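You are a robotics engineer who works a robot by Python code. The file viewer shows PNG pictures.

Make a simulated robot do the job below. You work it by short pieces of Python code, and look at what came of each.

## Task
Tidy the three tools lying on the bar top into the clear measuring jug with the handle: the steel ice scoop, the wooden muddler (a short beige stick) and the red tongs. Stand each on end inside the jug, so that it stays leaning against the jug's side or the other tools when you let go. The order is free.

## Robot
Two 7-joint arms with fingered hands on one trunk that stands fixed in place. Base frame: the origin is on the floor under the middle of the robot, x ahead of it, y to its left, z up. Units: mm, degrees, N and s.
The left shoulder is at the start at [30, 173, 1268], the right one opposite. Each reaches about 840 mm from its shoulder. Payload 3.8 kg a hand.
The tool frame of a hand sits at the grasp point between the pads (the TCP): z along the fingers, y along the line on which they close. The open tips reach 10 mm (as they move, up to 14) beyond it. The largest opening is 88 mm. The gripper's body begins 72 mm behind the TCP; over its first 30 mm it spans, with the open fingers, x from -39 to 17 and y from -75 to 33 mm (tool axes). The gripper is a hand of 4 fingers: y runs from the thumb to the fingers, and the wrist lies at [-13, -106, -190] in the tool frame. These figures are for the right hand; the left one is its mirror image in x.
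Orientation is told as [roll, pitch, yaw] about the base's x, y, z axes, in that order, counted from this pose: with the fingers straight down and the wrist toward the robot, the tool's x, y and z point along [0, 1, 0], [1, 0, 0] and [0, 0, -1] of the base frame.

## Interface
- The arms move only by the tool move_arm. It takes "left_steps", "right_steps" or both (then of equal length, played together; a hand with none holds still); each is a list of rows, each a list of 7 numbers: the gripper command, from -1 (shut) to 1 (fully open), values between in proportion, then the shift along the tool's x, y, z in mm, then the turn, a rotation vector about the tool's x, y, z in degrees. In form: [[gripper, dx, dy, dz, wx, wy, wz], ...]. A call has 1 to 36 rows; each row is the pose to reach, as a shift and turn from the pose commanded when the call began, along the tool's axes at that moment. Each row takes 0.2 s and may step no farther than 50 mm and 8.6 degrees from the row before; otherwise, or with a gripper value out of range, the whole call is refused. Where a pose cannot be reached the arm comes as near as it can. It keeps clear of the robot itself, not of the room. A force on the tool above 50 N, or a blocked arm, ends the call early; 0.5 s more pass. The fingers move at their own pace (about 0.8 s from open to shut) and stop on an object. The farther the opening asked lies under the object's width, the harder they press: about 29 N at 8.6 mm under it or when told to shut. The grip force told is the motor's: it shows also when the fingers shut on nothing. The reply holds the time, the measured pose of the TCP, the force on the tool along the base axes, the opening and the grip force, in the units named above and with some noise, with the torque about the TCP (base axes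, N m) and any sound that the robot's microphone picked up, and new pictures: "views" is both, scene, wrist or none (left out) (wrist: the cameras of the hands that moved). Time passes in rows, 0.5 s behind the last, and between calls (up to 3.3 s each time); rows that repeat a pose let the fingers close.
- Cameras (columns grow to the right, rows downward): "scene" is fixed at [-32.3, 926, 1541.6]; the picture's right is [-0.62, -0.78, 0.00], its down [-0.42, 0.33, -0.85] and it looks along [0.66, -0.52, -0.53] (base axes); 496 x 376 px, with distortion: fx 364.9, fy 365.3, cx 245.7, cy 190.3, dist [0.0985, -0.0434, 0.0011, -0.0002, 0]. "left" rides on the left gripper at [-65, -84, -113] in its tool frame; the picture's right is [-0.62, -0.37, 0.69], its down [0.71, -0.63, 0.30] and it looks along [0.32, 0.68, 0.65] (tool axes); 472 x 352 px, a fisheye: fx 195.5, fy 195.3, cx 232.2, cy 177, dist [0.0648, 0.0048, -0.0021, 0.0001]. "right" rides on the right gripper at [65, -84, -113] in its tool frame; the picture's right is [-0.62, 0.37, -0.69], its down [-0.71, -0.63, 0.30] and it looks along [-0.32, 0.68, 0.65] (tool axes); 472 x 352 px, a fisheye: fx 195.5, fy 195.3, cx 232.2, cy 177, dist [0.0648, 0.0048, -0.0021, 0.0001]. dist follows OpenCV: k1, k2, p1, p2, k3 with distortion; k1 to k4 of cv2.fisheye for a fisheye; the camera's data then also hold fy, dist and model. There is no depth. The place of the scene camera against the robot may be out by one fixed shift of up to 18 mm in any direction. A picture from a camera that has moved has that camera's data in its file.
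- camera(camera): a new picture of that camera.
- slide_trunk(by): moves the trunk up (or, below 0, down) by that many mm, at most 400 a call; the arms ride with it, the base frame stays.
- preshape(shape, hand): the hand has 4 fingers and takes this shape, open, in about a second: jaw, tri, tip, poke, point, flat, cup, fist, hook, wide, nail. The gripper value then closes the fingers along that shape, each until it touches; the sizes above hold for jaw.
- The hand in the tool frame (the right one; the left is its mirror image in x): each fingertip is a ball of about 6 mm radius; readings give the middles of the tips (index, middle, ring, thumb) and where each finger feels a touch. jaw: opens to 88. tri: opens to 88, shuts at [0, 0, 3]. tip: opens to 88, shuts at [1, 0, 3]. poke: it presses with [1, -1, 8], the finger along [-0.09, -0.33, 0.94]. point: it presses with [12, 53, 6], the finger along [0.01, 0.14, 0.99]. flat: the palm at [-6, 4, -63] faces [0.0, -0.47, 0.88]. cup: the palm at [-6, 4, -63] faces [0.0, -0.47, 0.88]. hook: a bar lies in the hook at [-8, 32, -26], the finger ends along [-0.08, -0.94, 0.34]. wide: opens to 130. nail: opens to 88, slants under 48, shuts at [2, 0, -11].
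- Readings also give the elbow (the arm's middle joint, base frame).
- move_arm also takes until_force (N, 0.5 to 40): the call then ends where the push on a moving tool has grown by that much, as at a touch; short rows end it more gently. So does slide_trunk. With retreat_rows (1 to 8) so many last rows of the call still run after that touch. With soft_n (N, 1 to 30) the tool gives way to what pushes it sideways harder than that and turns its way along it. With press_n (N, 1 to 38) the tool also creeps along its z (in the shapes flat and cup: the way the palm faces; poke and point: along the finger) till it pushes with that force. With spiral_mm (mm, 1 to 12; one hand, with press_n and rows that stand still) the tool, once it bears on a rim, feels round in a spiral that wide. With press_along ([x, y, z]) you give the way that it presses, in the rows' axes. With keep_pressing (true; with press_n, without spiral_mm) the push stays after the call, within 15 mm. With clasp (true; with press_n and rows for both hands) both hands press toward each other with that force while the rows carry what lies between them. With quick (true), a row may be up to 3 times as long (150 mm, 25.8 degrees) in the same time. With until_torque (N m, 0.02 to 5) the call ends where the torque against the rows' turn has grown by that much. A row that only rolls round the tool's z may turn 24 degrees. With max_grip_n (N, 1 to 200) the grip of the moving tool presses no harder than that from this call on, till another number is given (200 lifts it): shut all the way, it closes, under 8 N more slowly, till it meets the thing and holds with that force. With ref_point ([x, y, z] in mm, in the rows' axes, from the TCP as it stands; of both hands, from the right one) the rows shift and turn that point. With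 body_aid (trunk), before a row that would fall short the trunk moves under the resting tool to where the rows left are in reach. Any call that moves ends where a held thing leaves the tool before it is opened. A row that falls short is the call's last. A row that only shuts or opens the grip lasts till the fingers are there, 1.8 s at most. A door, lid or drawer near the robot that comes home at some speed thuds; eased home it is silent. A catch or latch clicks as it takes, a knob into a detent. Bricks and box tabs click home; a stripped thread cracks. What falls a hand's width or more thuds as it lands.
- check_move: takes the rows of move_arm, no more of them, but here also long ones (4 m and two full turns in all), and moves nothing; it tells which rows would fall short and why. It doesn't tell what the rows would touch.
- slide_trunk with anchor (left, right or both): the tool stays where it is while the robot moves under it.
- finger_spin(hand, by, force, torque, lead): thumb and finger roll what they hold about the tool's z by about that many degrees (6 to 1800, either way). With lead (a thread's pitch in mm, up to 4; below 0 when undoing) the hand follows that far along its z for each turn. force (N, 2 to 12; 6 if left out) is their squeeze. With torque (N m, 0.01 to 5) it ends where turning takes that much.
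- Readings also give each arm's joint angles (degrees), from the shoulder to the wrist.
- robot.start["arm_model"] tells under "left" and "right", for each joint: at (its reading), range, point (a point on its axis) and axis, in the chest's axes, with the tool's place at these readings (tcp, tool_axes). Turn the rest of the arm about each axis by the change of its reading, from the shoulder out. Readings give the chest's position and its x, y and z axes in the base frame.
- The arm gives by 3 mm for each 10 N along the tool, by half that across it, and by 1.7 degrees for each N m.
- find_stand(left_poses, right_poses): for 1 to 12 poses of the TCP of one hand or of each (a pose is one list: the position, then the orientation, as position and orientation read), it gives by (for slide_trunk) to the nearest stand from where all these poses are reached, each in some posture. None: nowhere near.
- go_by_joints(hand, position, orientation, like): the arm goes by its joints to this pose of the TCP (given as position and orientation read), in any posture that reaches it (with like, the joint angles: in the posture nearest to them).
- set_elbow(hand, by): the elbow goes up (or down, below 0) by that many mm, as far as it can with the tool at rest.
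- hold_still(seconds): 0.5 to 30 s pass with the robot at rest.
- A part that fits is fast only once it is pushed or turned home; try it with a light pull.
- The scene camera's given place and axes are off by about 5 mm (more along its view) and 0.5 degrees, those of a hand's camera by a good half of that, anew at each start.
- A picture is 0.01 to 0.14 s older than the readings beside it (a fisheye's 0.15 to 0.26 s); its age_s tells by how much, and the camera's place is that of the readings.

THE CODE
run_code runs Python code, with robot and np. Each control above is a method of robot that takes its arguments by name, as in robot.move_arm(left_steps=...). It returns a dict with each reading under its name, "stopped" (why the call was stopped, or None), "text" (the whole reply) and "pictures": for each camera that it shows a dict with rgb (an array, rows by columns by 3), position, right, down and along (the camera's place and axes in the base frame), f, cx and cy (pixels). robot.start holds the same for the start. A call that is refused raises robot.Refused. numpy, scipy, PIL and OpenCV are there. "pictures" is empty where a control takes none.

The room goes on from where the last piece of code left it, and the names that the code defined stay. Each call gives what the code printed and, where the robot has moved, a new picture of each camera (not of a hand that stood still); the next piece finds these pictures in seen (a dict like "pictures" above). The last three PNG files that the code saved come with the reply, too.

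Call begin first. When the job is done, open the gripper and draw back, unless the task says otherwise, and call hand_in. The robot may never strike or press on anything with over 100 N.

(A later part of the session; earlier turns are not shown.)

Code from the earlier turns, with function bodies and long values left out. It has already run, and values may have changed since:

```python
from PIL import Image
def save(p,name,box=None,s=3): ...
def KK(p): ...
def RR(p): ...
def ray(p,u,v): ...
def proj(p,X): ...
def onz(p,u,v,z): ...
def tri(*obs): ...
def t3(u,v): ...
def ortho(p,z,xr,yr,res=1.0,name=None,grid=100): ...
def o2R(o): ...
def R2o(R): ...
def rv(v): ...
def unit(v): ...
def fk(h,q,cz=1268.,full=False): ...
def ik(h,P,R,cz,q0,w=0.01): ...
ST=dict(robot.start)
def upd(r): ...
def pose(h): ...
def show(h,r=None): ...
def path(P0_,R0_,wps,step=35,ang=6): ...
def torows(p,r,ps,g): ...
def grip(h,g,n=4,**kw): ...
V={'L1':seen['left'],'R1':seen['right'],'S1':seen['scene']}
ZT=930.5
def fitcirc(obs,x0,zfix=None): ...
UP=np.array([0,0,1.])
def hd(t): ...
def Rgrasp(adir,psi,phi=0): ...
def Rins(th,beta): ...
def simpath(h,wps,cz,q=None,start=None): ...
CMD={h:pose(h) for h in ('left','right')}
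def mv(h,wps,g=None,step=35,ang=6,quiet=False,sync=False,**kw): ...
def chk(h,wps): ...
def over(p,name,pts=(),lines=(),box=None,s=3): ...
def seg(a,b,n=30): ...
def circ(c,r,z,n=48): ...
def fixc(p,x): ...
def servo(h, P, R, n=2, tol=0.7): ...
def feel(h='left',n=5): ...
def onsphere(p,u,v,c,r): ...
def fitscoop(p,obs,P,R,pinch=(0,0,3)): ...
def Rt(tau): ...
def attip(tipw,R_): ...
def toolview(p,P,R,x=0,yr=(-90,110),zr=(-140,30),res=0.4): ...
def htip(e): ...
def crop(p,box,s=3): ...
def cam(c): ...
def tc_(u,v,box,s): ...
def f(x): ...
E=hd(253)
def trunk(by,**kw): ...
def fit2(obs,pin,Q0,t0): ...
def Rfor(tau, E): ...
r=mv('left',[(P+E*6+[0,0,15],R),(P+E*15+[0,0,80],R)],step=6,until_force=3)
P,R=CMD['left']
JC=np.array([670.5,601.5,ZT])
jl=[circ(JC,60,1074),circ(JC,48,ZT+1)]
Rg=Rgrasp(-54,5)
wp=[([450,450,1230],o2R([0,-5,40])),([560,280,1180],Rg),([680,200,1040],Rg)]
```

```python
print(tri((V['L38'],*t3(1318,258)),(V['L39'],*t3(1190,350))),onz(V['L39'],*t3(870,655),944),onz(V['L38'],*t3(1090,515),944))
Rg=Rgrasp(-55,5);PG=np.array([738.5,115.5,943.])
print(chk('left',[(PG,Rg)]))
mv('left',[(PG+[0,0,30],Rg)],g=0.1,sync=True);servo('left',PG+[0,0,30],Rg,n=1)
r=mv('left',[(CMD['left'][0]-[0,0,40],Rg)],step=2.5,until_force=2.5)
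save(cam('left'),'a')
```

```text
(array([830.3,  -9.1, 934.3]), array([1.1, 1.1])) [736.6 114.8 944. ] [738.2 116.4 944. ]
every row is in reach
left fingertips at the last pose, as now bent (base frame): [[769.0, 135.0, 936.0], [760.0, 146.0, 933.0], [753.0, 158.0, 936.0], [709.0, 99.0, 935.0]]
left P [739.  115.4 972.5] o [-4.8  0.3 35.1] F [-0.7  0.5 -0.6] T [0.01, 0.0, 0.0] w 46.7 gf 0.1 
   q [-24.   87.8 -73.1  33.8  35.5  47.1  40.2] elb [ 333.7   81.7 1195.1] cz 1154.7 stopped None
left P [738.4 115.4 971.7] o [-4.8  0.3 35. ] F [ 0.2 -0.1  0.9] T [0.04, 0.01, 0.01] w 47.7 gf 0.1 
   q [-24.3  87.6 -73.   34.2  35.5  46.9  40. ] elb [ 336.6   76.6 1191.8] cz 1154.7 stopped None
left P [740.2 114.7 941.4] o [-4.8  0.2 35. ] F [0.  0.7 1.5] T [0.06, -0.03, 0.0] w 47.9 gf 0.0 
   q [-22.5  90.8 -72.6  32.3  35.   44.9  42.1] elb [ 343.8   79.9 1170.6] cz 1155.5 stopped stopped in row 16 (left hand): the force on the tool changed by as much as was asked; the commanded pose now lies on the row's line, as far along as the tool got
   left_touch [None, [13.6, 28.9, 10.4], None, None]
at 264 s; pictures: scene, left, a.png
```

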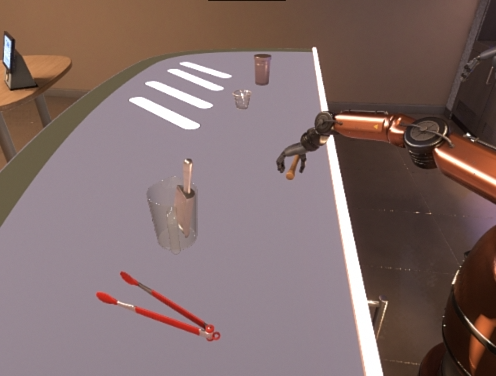

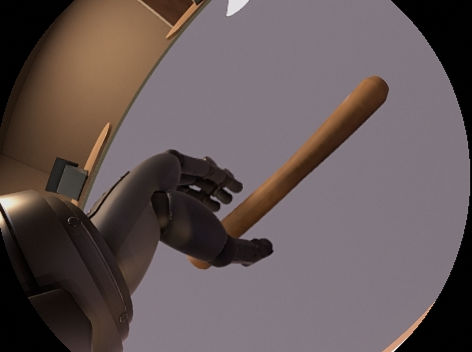

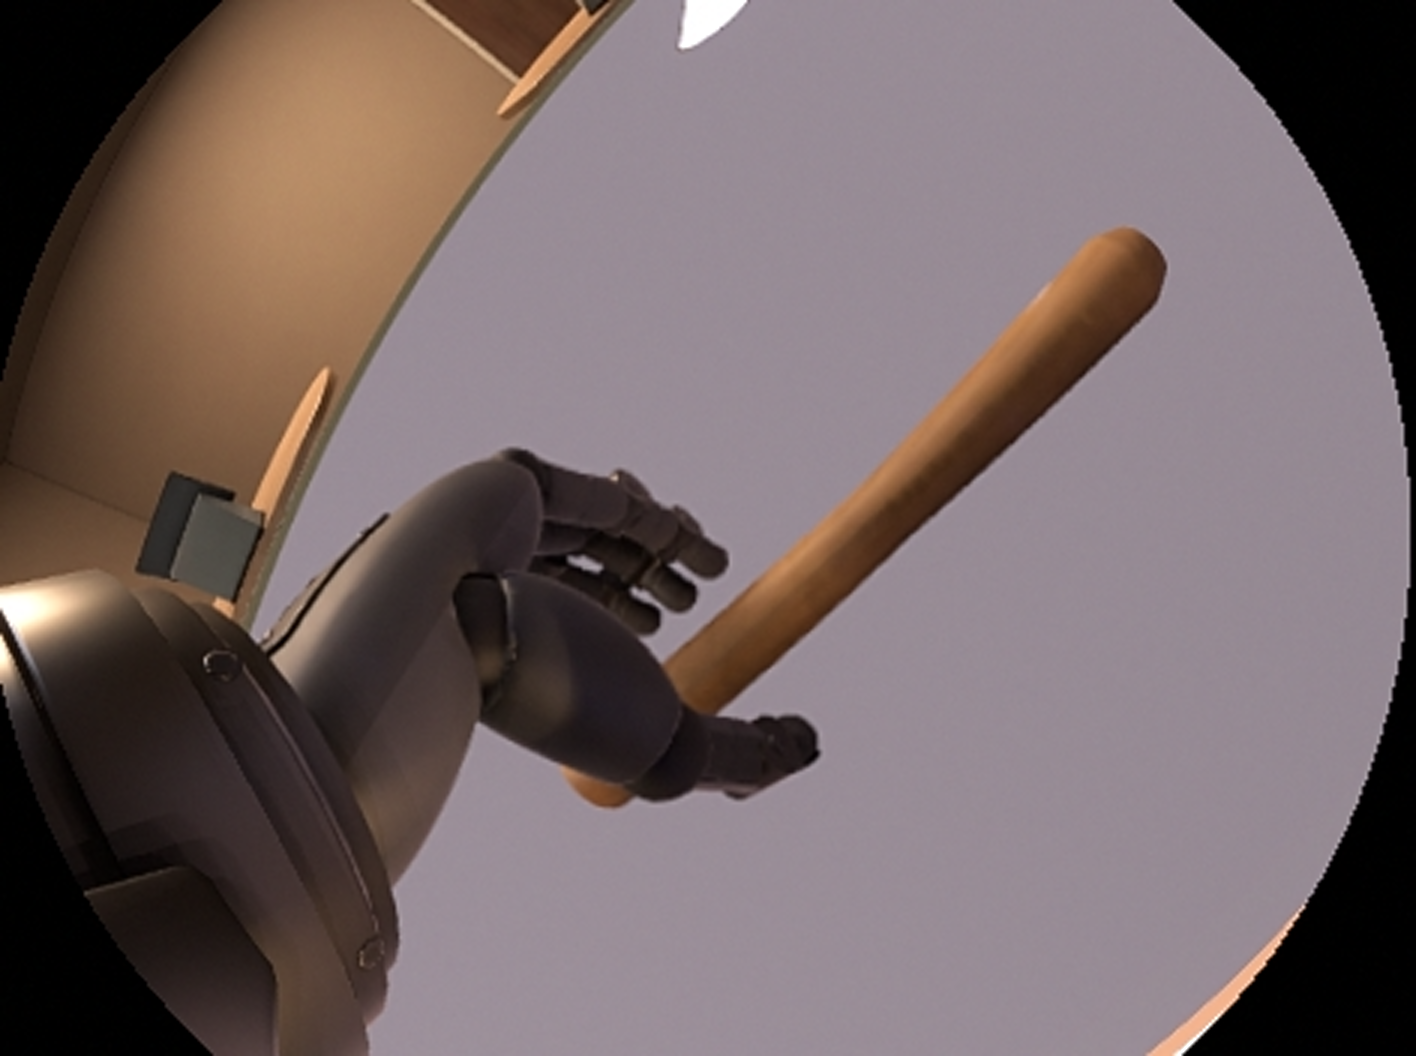

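```python
r=mv('left',[(CMD['left'][0]+[-1,0,3],Rg)],step=2)
grip('left',-1,4,max_grip_n=5);feel(n=3)
grip('left',-1,3,max_grip_n=14);feel(n=3);robot.hold_still(seconds=5);feel(n=3)
save(cam('left'),'a')
```

```text
left P [737.5 113.5 943.2] o [-5.2  0.1 35.1] F [ 0.2  1.1 -0.6] T [-0.03, -0.02, -0.01] w 48.7 gf 0.1 
   q [-24.1  90.  -71.9  35.8  35.5  43.1  40.8] elb [ 337.4   71.7 1177.4] cz 1155.4 stopped None
left P [738.2 114.2 943.4] o [-5.2  0.1 35.1] F [ 0.5  0.1 -0.3] T [-0.02, 0.01, 0.03] w 13.4 gf 5.0 
   q [-23.9  90.  -71.9  35.5  35.5  43.3  40.9] elb [ 335.4   74.4 1179.9] cz 1155.4 stopped None
   left_touch [[-5.8, 7.1, 2.1], [8.9, 6.9, 1.9], [23.7, 7.9, -1.1], [0.1, -10.7, 1.3]]
index [-6.6 11.1  3.4] [-5.9  6.8  2. ] d [ 0.7 -4.3 -1.4] 3
middle [10.5 11.1  2.7] [9.3 6.  1.8] d [-1.2 -5.1 -0.9] 3
ring [22.9 12.2  0.2] [23.5  6.9 -1.9] d [ 0.6 -5.3 -2.1] 3
thumb [ -0.1 -16.    3. ] [  0.2 -11.    0.8] d [ 0.3  5.  -2.2] 3
w [12.7, 12.7, 12.7] gf 5.4 F [0.37, -0.5, 0.37]
left P [738.2 114.1 943.4] o [-5.2  0.1 35.1] F [ 0.1 -0.9  1.3] T [0.03, -0.03, -0.02] w 11.5 gf 13.5 
   q [-23.9  90.  -71.9  35.5  35.5  43.3  40.9] elb [ 338.2   77.3 1179.1] cz 1155.5 stopped None
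   left_touch [[-5.3, 7.7, 2.3], [7.5, 6.6, 1.8], [23.3, 8.0, -1.8], [-0.8, -10.5, 1.9]]
index [-4.7 11.7  3.7] [-5.9  8.4  2.2] d [-1.2 -3.3 -1.5] 3
middle [ 8.8 11.1  3.3] [8.9 7.1 1.8] d [ 0.1 -4.  -1.5] 3
ring [23.  11.5 -0.1] [23.3  7.  -1.8] d [ 0.3 -4.5 -1.7] 3
thumb [ -0.7 -13.9   3. ] [ -0.8 -11.2   1.8] d [-0.1  2.7 -1.2] 3
w [11.3, 11.3, 11.3] gf 14.4 F [0.1, -0.13, -0.17]
index [-4.8 11.2  3.1] [-5.   7.7  2.1] d [-0.2 -3.5 -1. ] 3
middle [ 8.8 11.1  3.3] [9.1 6.8 2. ] d [ 0.3 -4.3 -1.3] 3
ring [23.  11.7  0.7] [23.1  7.4 -1.3] d [ 0.1 -4.3 -2. ] 3
thumb [ -0.2 -13.9   2.9] [ -0.2 -11.2   1.5] d [ 0.   2.7 -1.4] 3
w [11.3, 11.3, 11.3] gf 14.6 F [-0.63, 0.13, 0.17]
at 277 s; pictures: scene, left, a.png
```

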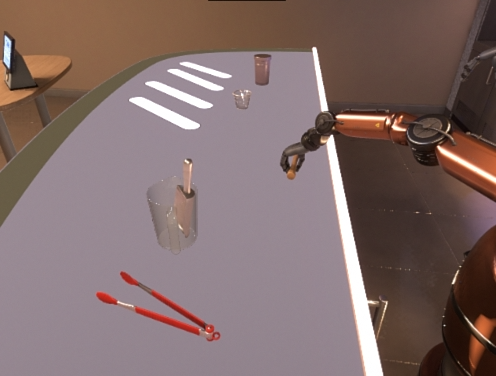

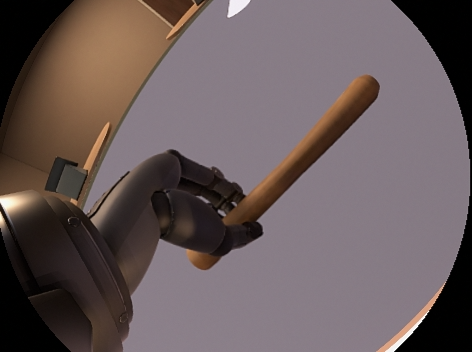

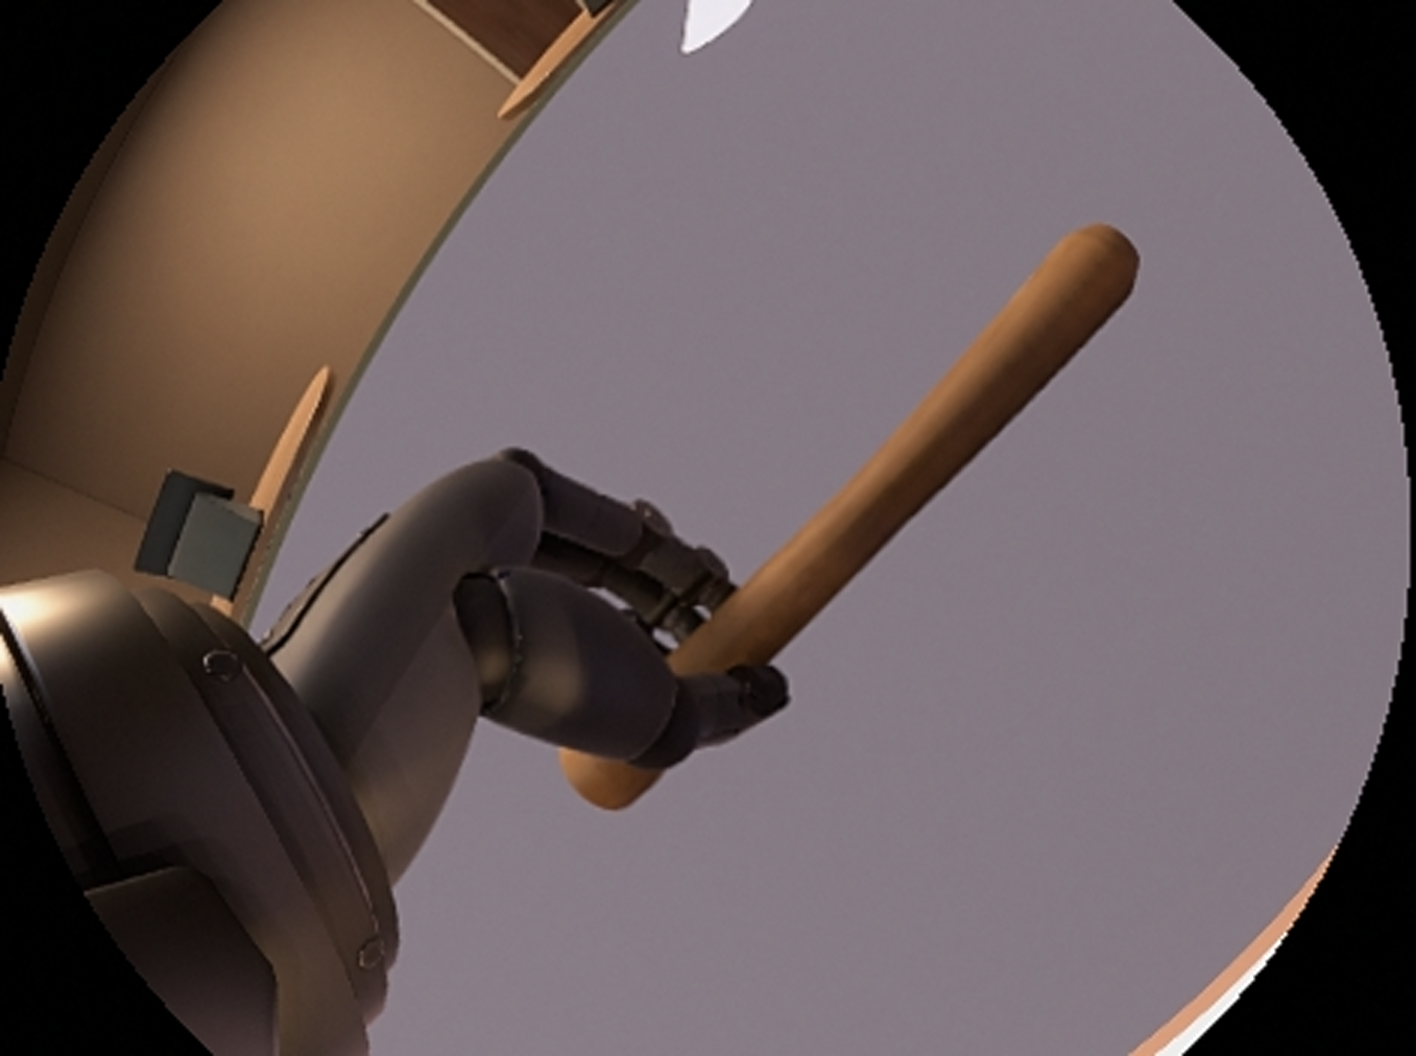

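```python
Rg2=Rgrasp(-42,5)
r=mv('left',[(CMD['left'][0]+[0,0,6],Rg)],step=2);ims=[crop(cam('left'),(170,50,420,290),2)]
r=mv('left',[([545,345,951],Rg2)],step=9,ang=2);feel(n=2)
ims.append(crop(cam('left'),(170,50,420,290),2));Image.fromarray(np.hstack(ims)).save('a.png')
```

```text
left P [737.2 115.3 948.2] o [-5.2  0.1 35. ] F [-0.8  0.6 -0.5] T [0.02, 0.05, 0.01] w 10.8 gf 14.0 
   q [-24.3  89.2 -71.8  36.1  35.3  43.5  40.5] elb [ 339.5   76.  1182. ] cz 1155.4 stopped None
   left_touch [[-5.5, 8.0, 2.4], [9.2, 6.9, 0.8], [22.7, 7.4, -0.7], [0.0, -11.0, 0.6]]
left P [544.4 343.7 948.6] o [-5.3 -0.3 47.9] F [-0.6  0.1 -0.5] T [-0.03, -0.01, -0.03] w 10.2 gf 13.8 
   q [-22.4  50.9 -52.6 104.5  32.3  -0.5   8.7] elb [ 283.2  166.8 1358. ] cz 1155.5 stopped None
   left_touch [[-5.8, 7.6, 1.9], [9.1, 5.3, 1.2], [23.4, 5.9, -1.4], [-0.4, -10.4, 1.6]]
index [-4.8 11.2  3.1] [-5.1  8.3  1.8] d [-0.3 -2.8 -1.3] 2
middle [10.6  9.3  2.3] [8.8 6.1 1.1] d [-1.8 -3.2 -1.1] 2
ring [22.9  9.5 -0.5] [23.1  6.8 -1.7] d [ 0.2 -2.8 -1.2] 2
thumb [ -0.2 -13.9   2.9] [  0.2 -10.8   1.6] d [ 0.4  3.2 -1.2] 2
w [10.2, 10.2] gf 14.5 F [-0.35, -0.45, 0.05]
at 286 s; pictures: scene, left, a.png
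```

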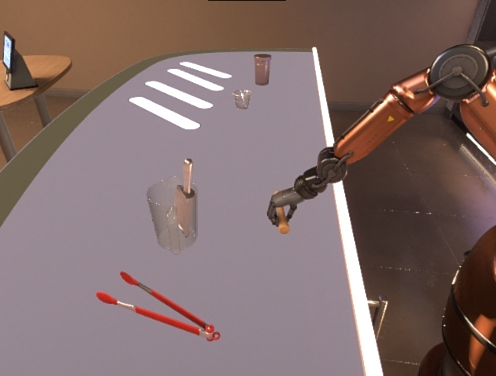

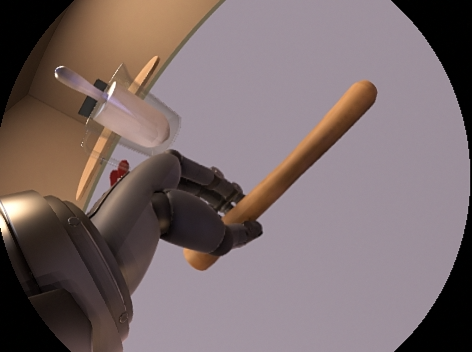

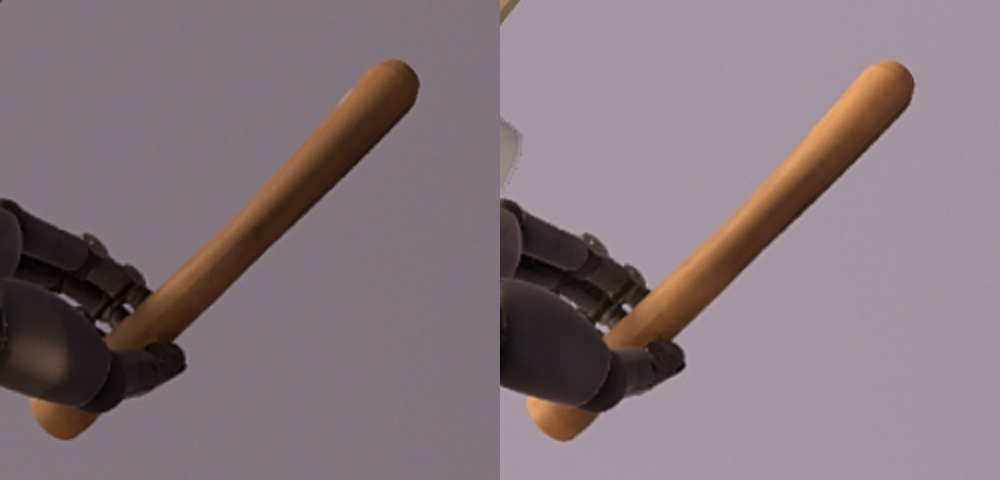

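```python
r=mv('left',[(CMD['left'][0]+[0,0,-5.3],Rg2)],step=1.5,until_force=2.5)
grip('left',-0.6,3);grip('left',-0.1,3,max_grip_n=200)
a=cam('left');robot.hold_still(seconds=2);V['L40']=cam('left');save(V['L40'],'a');print(np.abs(a['rgb'].astype(float)-V['L40']['rgb']).mean())
mv('left',[(CMD['left'][0]+[0,0,50],Rg2),([610,285,1000],Rg2)]);V['L41']=cam('left');save(V['L41'],'b')
ortho(V['L41'],942,(480,700),(200,420),0.33,'c',grid=50);
```

```text
left P [544.9 345.9 944. ] o [-5.3 -0.3 47.9] F [ 0.4  0.  -0.3] T [0.0, 0.0, 0.01] w 10.3 gf 14.2 
   q [-21.6  51.2 -51.8 104.5  32.2  -1.2   8.7] elb [ 287.5  170.6 1353.4] cz 1155.4 stopped None
   left_touch [[-4.2, 8.0, 2.8], [8.9, 6.7, 1.0], [23.2, 6.6, -1.7], [-0.4, -9.6, 0.3]]
left P [545.  345.7 944.2] o [-5.3 -0.3 47.9] F [ 0.1 -0.5  0. ] T [0.02, -0.02, 0.0] w 17.5 gf 0.1 
   q [-21.6  51.2 -51.8 104.5  32.2  -1.2   8.7] elb [ 283.4  170.6 1354.5] cz 1155.5 stopped None
left P [545.  345.7 944.2] o [-5.3 -0.3 47.9] F [ 0.7  1.1 -0.4] T [-0.02, -0.01, 0.06] w 37.5 gf 0.0 
   q [-21.6  51.2 -51.8 104.5  32.2  -1.2   8.7] elb [ 283.4  170.6 1354.5] cz 1155.5 stopped None
6.877582097457627
left P [ 607.9  284.6 1000.9] o [-5.2 -0.2 47.9] F [-0.3 -0.4  0.2] T [-0.01, 0.01, 0.0] w 37.5 gf 0.1 
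   q [-35.1  63.5 -68.2  90.2  38.5  19.9  17.6] elb [ 291.7   86.5 1328.8] cz 1155.8 stopped None
at 294 s; pictures: scene, left, a.png, b.png, c.png
```

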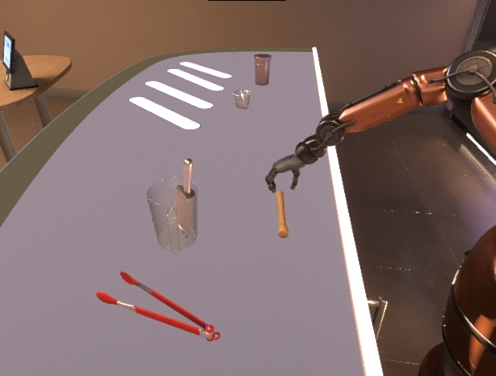

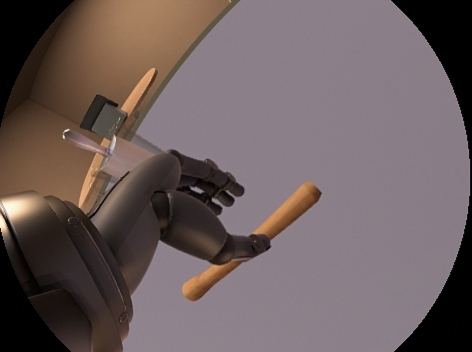

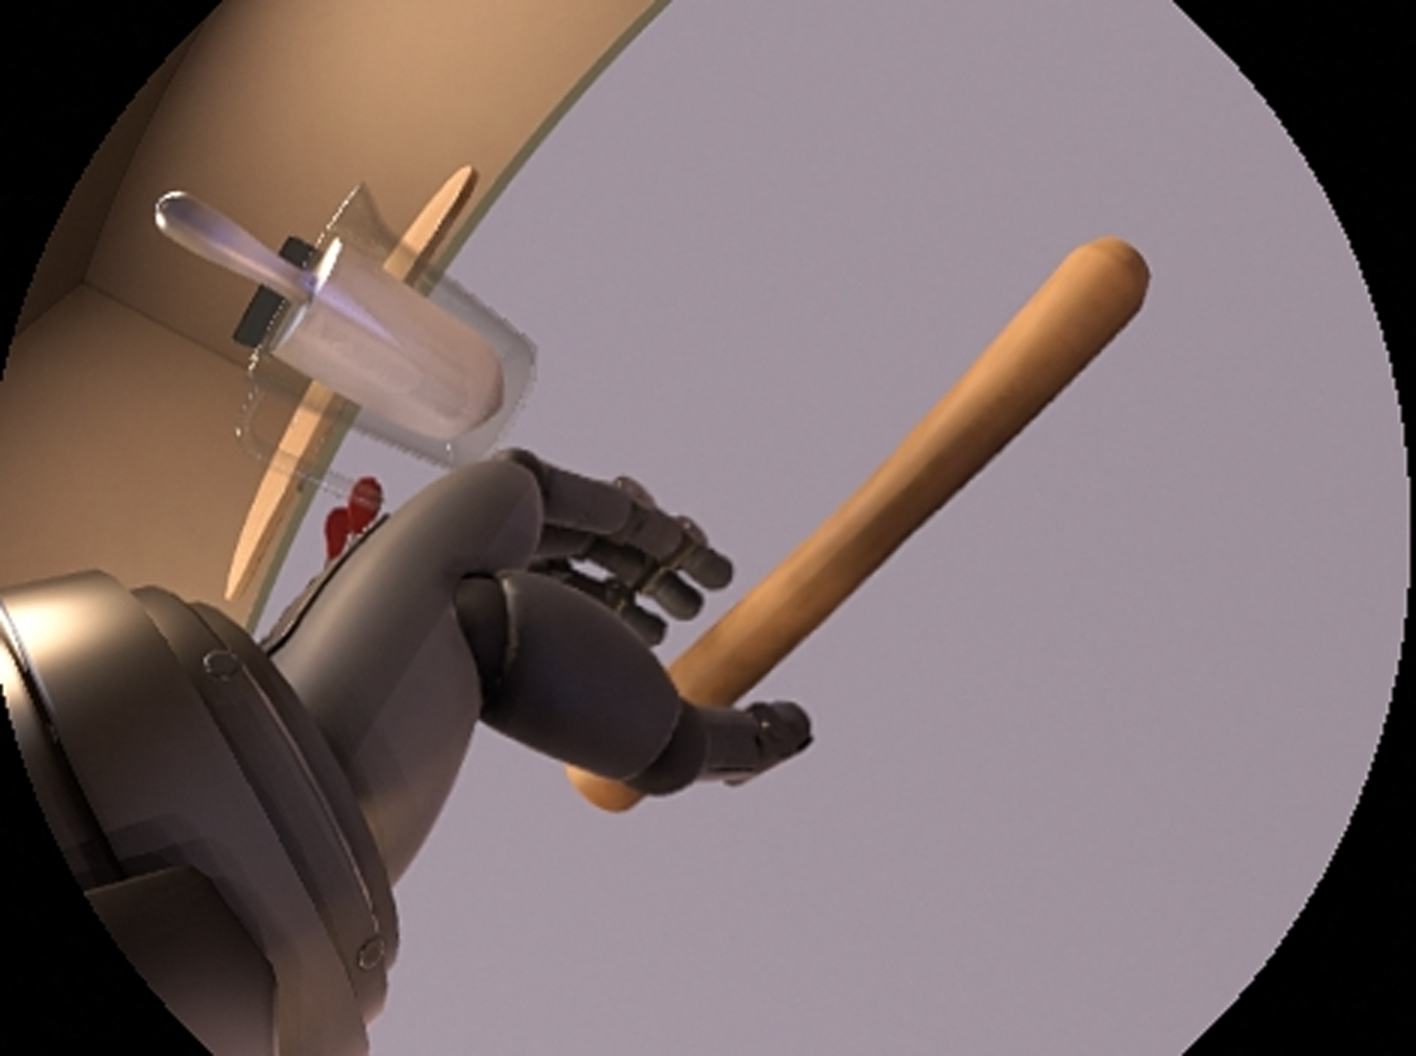

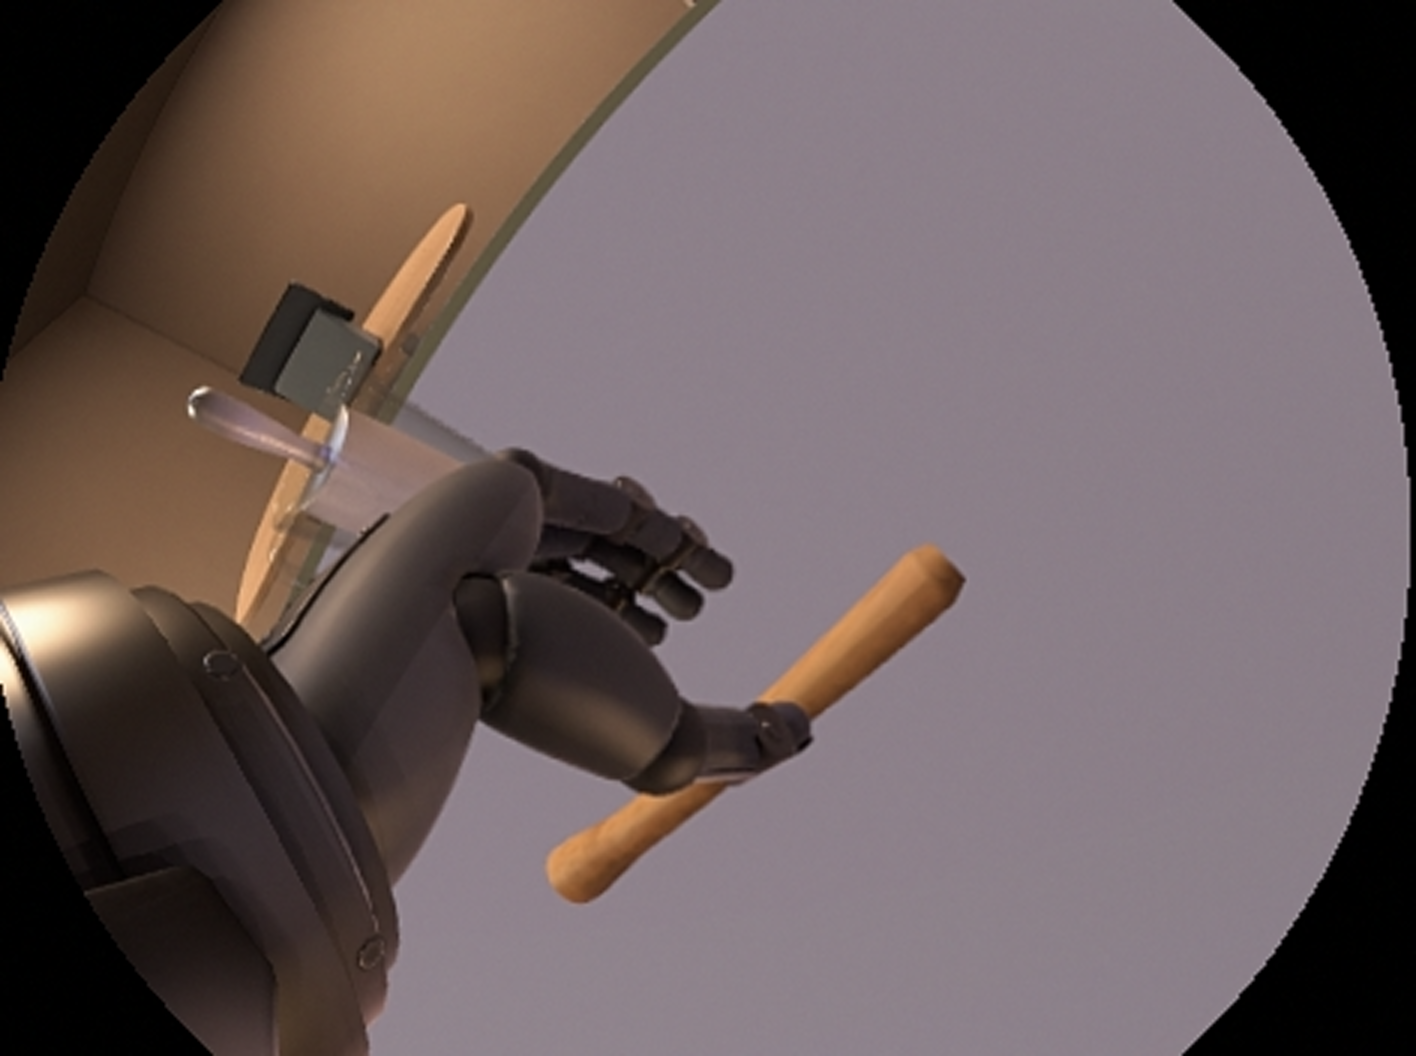

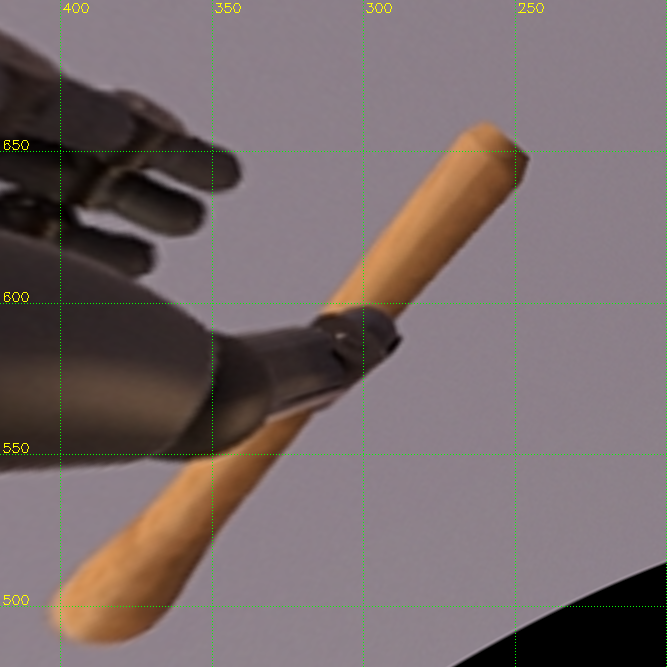

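```python
TAIL=np.array([654.,252,941.7]);AD=hd(-40.5)
Rg=Rgrasp(-40.5,3);PG=TAIL-AD*17
mv('left',[(np.r_[PG[:2],1000],Rg),(np.r_[PG[:2],968],Rg)],g=0.1,sync=True);servo('left',np.r_[PG[:2],968],Rg,n=1)
r=mv('left',[(CMD['left'][0]-[0,0,35],Rg)],step=2.5,until_force=2.5)
V['L42']=cam('left');over(V['L42'],'a',[TAIL,PG])
print(onz(V['L42'],*t3(0,0),942))
```

```text
left P [640.9 265.  967.2] o [-3.1  0.1 49.6] F [-0.6 -0.3  0.6] T [0.0, 0.01, -0.01] w 47.1 gf 0.1 
   q [-32.5  74.6 -70.6  78.5  38.4  26.8  27.4] elb [ 311.3   65.5 1274.1] cz 1155.8 stopped None
left P [642.5 261.7 967.9] o [-3.1  0.  49.6] F [ 0.3  0.9 -0.2] T [-0.01, 0.03, 0.0] w 47.1 gf 0.1 
   q [-32.8  74.7 -70.8  78.4  38.4  27.1  27.7] elb [ 312.8   66.7 1274.3] cz 1155.8 stopped None
left P [641.9 263.4 940.7] o [-3.1  0.  49.6] F [-0.1  0.6  0.2] T [0.02, -0.04, -0.01] w 48.5 gf 0.0 
   q [-31.1  76.9 -69.   77.8  39.   24.7  28.3] elb [ 319.7   66.2 1259.8] cz 1155.7 stopped stopped in row 12 (left hand): the force on the tool changed by as much as was asked; the commanded pose now lies on the row's line, as far along as the tool got
   left_touch [None, [13.1, 29.5, 10.2], None, None]
[547.9   4.  942. ]
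at 298 s; pictures: scene, left, a.png
```

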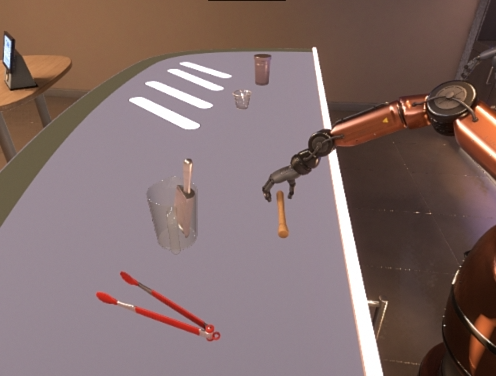

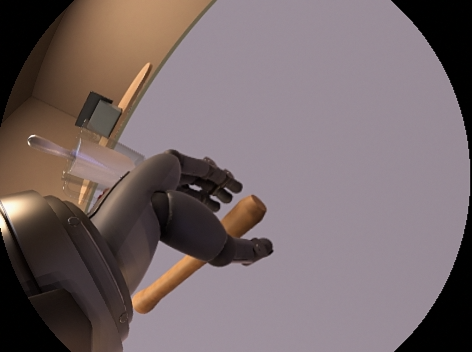

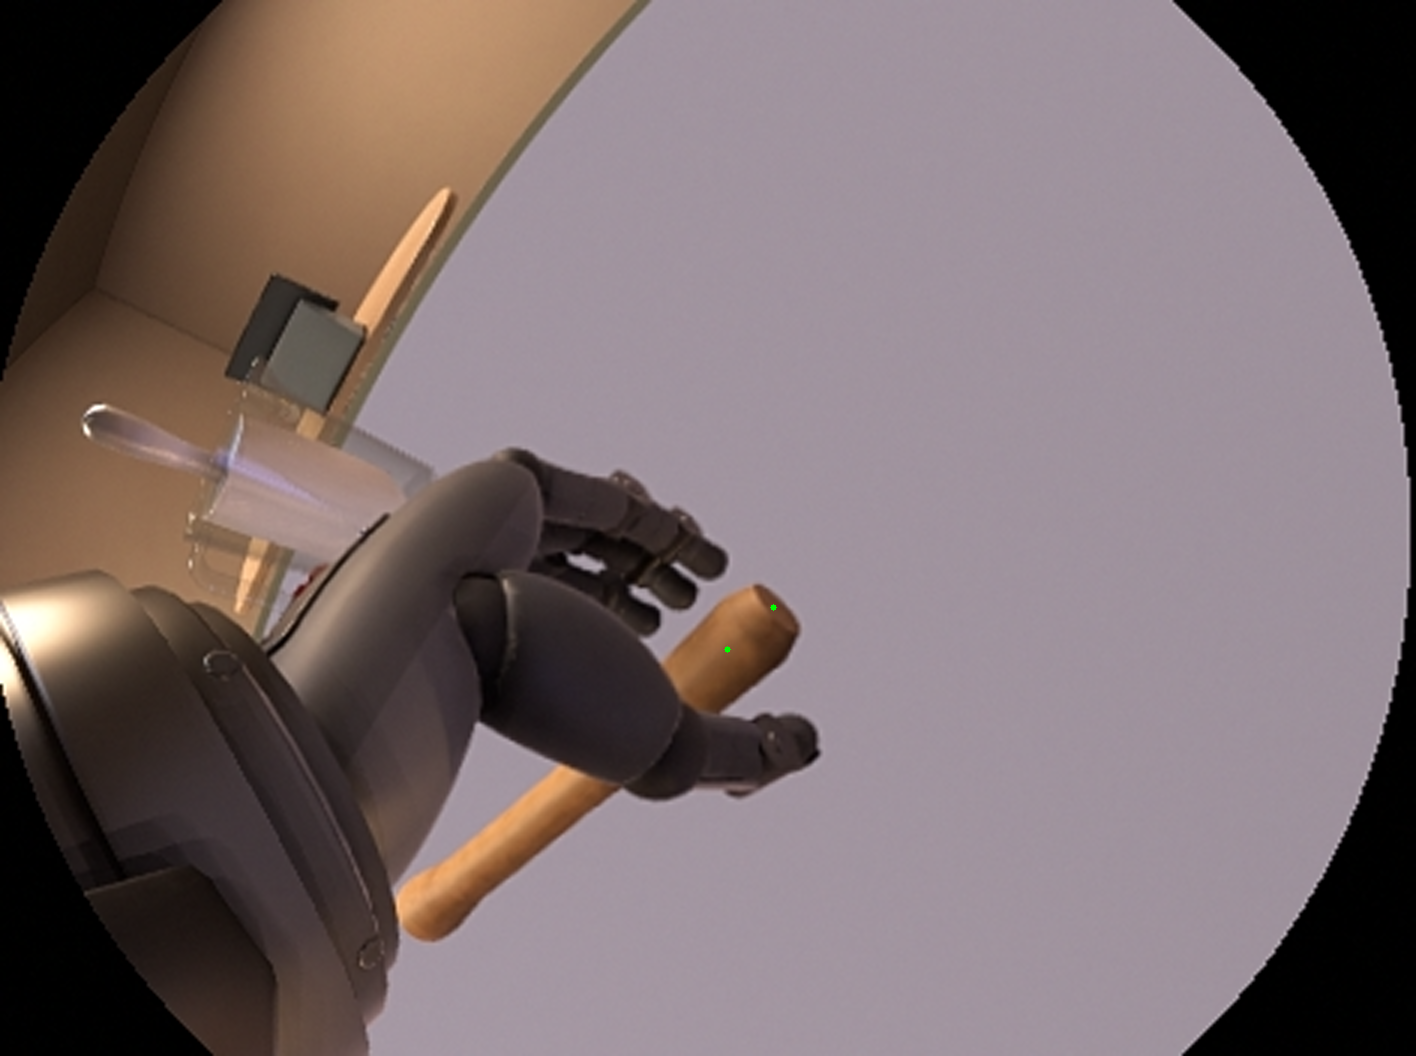

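```python
r=mv('left',[(CMD['left'][0]-AD*3+[0,0,0.7],Rg)],step=2)
grip('left',-1,4,max_grip_n=5);feel(n=2)
grip('left',-1,3,max_grip_n=13);feel(n=4)
V['L43']=cam('left');save(V['L43'],'a')
```

```text
left P [639.5 264.4 941.1] o [-3.1  0.  49.6] F [-0.2 -0.1  0.8] T [0.01, -0.02, -0.01] w 48.5 gf 0.1 
   q [-31.2  76.4 -68.7  78.8  39.   24.   27.8] elb [ 318.8   69.5 1264.6] cz 1155.8 stopped None
   left_touch [None, [12.9, 29.9, 9.7], None, None]
left P [638.8 265.3 941.4] o [-3.1  0.  49.6] F [ 0.  -0.5  0.7] T [0.01, 0.0, -0.01] w 11.6 gf 5.5 
   q [-31.2  76.3 -68.6  78.8  39.   23.9  27.7] elb [ 318.8   69.5 1264.6] cz 1155.8 stopped None
   left_touch [[-4.9, 9.0, 3.9], [8.8, 8.1, 3.0], [23.0, 6.6, -0.9], [-0.1, -12.9, 1.3]]
index [-5.  11.8  4.2] [-5.   8.8  4.2] d [ 0.  -3.1  0. ] 2
middle [ 8.6 13.   2.9] [8.9 7.5 1.1] d [ 0.3 -5.5 -1.8] 2
ring [23.1 11.4  1.7] [21.9  6.8 -0.5] d [-1.2 -4.7 -2.2] 2
thumb [ -1.6 -16.9   3. ] [ -0.8 -13.3   1.1] d [ 0.8  3.5 -1.9] 2
w [11.7, 11.7] gf 4.6 F [0.25, 0.2, 0.7]
left P [638.8 265.4 941.1] o [-3.   0.  49.6] F [-1.1  0.5  0.6] T [-0.02, -0.03, -0.02] w 12.0 gf 12.7 
   q [-31.1  76.3 -68.5  78.8  39.   23.9  27.7] elb [ 318.8   69.5 1264.6] cz 1155.8 stopped None
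   left_touch [[-5.3, 8.5, 2.2], [9.3, 6.6, 3.1], [22.9, 6.5, -0.5], [-0.5, -13.0, 0.9]]
index [-5.2 10.7  4.6] [-5.   7.6  3.2] d [ 0.2 -3.1 -1.3] 4
middle [ 9.  11.7  3.3] [9.1 6.8 2.9] d [ 0.1 -4.9 -0.4] 4
ring [24.2 10.2  0.7] [23.   5.9 -1.2] d [-1.2 -4.3 -1.9] 4
thumb [ -1.6 -16.9   3. ] [ -1.1 -12.8   1.6] d [ 0.5  4.1 -1.4] 4
w [12.0, 12.0, 12.0, 12.0] gf 13.2 F [0.05, 0.22, 0.22]
at 305 s; pictures: scene, left, a.png
```

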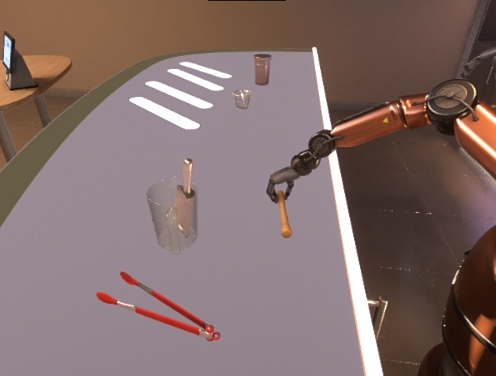

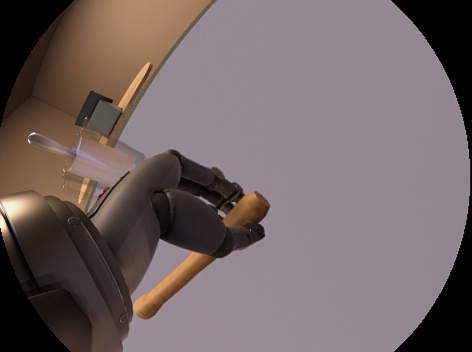

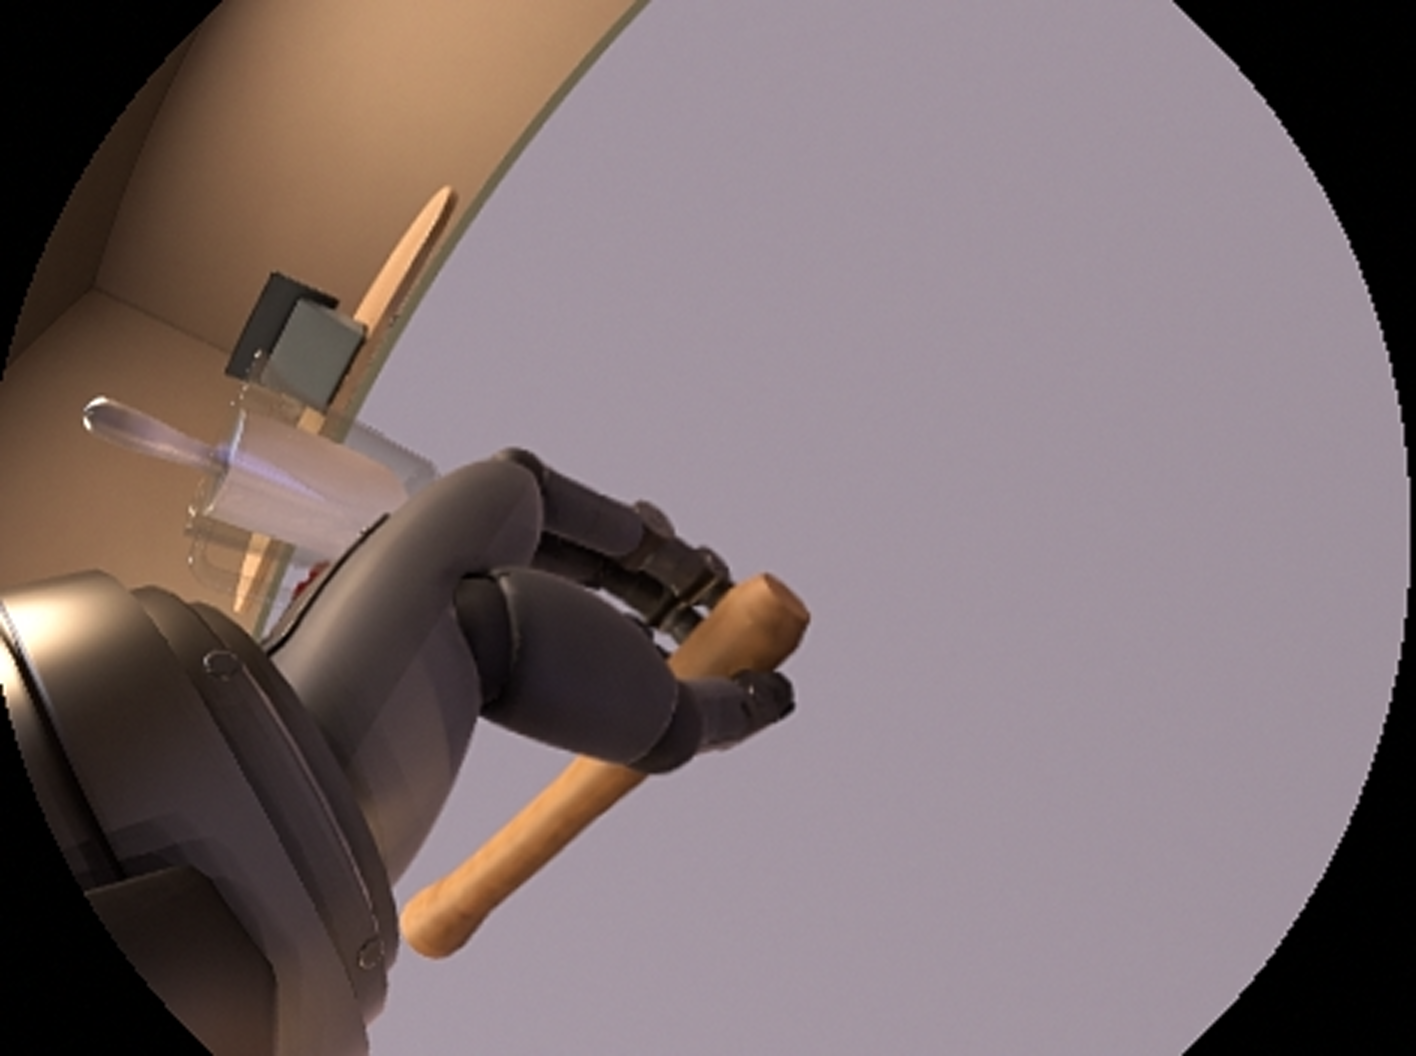

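```python
P,R=CMD['left']=pose('left');pin=P+R@[0,-2.5,-0.5]
hp=onz(V['L43'],*t3(437,928),944);print(pin,hp,np.linalg.norm(hp-pin))
a=unit(np.r_[(pin-hp)[:2],0]);print(np.degrees(np.arctan2(a[1],a[0])))
LM=184.;piv=np.r_[(pin-a*LM)[:2],ZT];ax=unit(np.cross(a,UP))
ER=[]
for e_ in np.linspace(0,90,11)[1:]:
    Q=rv(ax*e_);ER.append((piv+Q@(P-piv)+[0,0,-0.5 if e_<70 else 0.5],Q@R))
q=simpath('left',ER,1155)
print(chk('left',ER))
HT=R.T@(piv+[0,0,13.5]-P);AT=R.T@unit(pin-(piv+[0,0,13.5]));print(HT,AT)
Re=ER[-1][1];thz=np.degrees(np.arctan2(Re[1,2],Re[0,2]));print(thz)
Rup=rv([0,0,-10-thz])@Re
def athead(w,R_): return (np.array(w,float)-R_@HT,R_)
F73=hd(73)
wp=[athead([520,520,945],Rup),athead([560,600,1110],Rup),athead(JC+F73*20+[0,0,180],Rup),athead(JC+F73*5+[0,0,5],rv(np.cross(UP,F73)*10)@Rup)]
simpath('left',wp,1155,q,ER[-1])
```

```text
[637.2 263.4 941.6] [499.2 367.8 944. ] 173.002164783815
-37.106794862014596
[635.7 267.7 969.3] [-12.   -0.6  49.7] q [-30.2  64.8 -60.6  87.1  40.3  13.2  21.4] err 0.0 elb [ 303.8   98.5 1311.8] wr [ 526.3  219.  1151.2] 499
[629.  272.7 997. ] [-21.   -1.1  49.8] q [-24.8  51.3 -48.3  94.6  37.4   1.7  17. ] err 0.0 elb [ 282.6  153.5 1357.4] wr [ 497.5  240.7 1167.6] 473
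[ 619.   280.3 1023.1] [-30.   -1.6  50. ] q [-13.6  39.1 -32.2 101.6  28.2  -8.8  18.5] err 0.0 elb [ 254.3  219.8 1384.7] wr [ 467.   263.8 1178.2] 447
[ 605.8  290.3 1046.8] [-39.   -2.   50.3] q [  1.1  30.8 -15.9 107.9  14.  -16.6  27.1] err 0.0 elb [ 223.9  274.8 1394.4] wr [ 435.6  287.6 1182.7] 423
[ 589.8  302.4 1067.7] [-48.   -2.4  50.6] q [ 15.2  26.   -3.3 113.5  -2.5 -23.2  40.7] err 0.0 elb [ 196.1  311.9 1396.8] wr [ 404.   311.5 1180.9] 400
[ 571.4  316.3 1085.2] [-57.   -2.7  51. ] q [ 26.3  23.2   3.9 118.2 -18.1 -31.   55.3] err 0.0 elb [ 174.   334.4 1397. ] wr [ 373.  335. 1173.] 380
[ 551.1  331.7 1098.9] [-66.   -3.   51.5] q [ 34.3  22.    6.5 121.9 -30.2 -40.6  67.4] err 0.0 elb [ 158.9  349.3 1395.2] wr [ 343.4  357.4 1159.1] 364
[ 529.3  348.2 1109.4] [-75.   -3.2  52. ] q [ 40.6  22.3   7.  124.5 -38.8 -51.5  76.2] err 0.0 elb [ 150.   362.6 1389.6] wr [ 315.8  378.2 1140.5] 352
[ 506.5  365.3 1114.6] [-84.   -3.3  52.5] q [ 46.4  24.3   6.7 125.8 -45.1 -63.   82.4] err 0.0 elb [ 146.6  378.5 1377.7] wr [ 291.1  397.  1115.8] 346
[ 483.5  382.8 1115.2] [-93.   -3.3  53. ] q [ 51.7  28.    6.5 125.8 -50.1 -74.3  86.9] err 0.0 elb [ 146.1  397.2 1359.1] wr [ 269.7  413.1 1086.5] 346
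every row is in reach
left fingertips at the last pose, as now bent (base frame): [[495.0, 389.0, 1120.0], [495.0, 389.0, 1106.0], [493.0, 391.0, 1091.0], [477.0, 367.0, 1115.0]]
[183.3 -13.1 -12.5] [-1.   0.1  0.1]
-37.17945467561453
[ 523.3  522.  1129.2] [-93.   -3.3  80.2] q [ 49.5  30.8   6.8 112.2 -21.5 -67.   80.6] err 0.0 elb [ 159.7  398.9 1348.7] wr [ 319.3  451.3 1100.5] 405
[ 563.3  602.  1294.2] [-93.   -3.3  80.2] q [ 49.4  21.7   9.7  87.  -29.8 -34.8  96.2] err 0.0 elb [ 133.2  376.1 1386.3] wr [ 359.3  531.3 1265.6] 499
[ 679.6  622.6 1294.7] [-93.   -3.3  80.2] q [ 40.8  44.3  12.7  48.  -34.5 -16.3  97.4] err 0.0 elb [ 223.9  392.  1295.5] wr [ 475.6  551.9 1266.1] 595
[ 684.6  638.8 1116.4] [-91.8   6.6  80.2] q [ 45.5  59.6  13.4  46.1 -35.5 -23.  101.4] err 0.0 elb [ 242.7  411.7 1210.5] wr [ 479.7  565.2 1110.3] 598
at 305 s; pictures: scene
```

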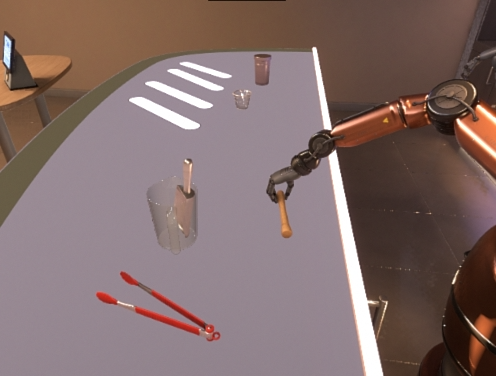

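```python
r=mv('left',ER[:5],step=10,ang=3);feel(n=2)
save(cam('left'),'a')
t=ST.get('left_touch')
if not r['stopped'] and abs(ST['left_contact_force'][2])<3 and all(c is not None for c in r['left_touch']):
    r=mv('left',ER[5:],step=10,ang=3);feel(n=3)
    V['L44']=cam('left');P,R=pose('left');over(V['L44'],'b',[P+R@HT])
    V['S44']=cam('scene');over(V['S44'],'c',[P+R@HT,P],box=(200,130,350,280),s=6)
```

```text
left P [ 590.6  300.4 1065.4] o [-48.   -2.2  50.3] F [-0.1 -0.3 -0.5] T [0.0, 0.0, 0.02] w 10.5 gf 12.9 
   q [ 22.8  26.4   5.9 113.2   3.  -23.1  32.2] elb [ 193.5  327.6 1388.4] cz 1155.8 stopped None
   left_touch [[-4.1, 7.1, 1.8], [8.9, 6.4, 1.8], [23.2, 6.0, -2.1], [-0.5, -12.6, 1.5]]
index [-4.5  9.8  3.8] [-4.5  7.   2.5] d [ 0.  -2.8 -1.2] 2
middle [ 9.3 11.7  3.8] [9.1 5.9 2.5] d [-0.2 -5.8 -1.3] 2
ring [23.2 10.   0.1] [23.2  6.1 -2.1] d [ 0.  -3.9 -2.2] 2
thumb [  0.1 -15.7   2.7] [  0.4 -13.1   1.7] d [ 0.3  2.6 -1. ] 2
w [10.4, 10.4] gf 13.1 F [0.25, 0.2, -0.5]
left P [ 519.5  356.8 1111.7] o [-79.4  -3.   52.1] F [ 0.1  0.2 -1.1] T [0.02, 0.0, 0.01] w 3.9 gf 13.5 
   q [ 61.4  25.5  27.6 125.3 -41.6 -51.8  72.3] elb [ 128.   399.1 1371.4] cz 1155.8 stopped stopped in row 14 (left hand): the held thing left the tool; the commanded pose is now the measured one
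index [-3.9  2.5  3.1] [ -6.6   9.  -40.4] d [ -2.7   6.4 -43.5] 3
middle [9.6 2.  3.4] [nan nan nan] d [nan nan nan] 0
ring [22.9  1.7  0.1] [nan nan nan] d [nan nan nan] 0
thumb [ 1.4 -2.6  2.1] [ -1.3 -12.7 -42.8] d [ -2.7 -10.1 -44.9] 3
w [0.0, 0.0, 0.0] gf 13.0 F [0.4, -0.3, 0.5]
at 315 s; pictures: scene, left, a.png, b.png, c.png
```

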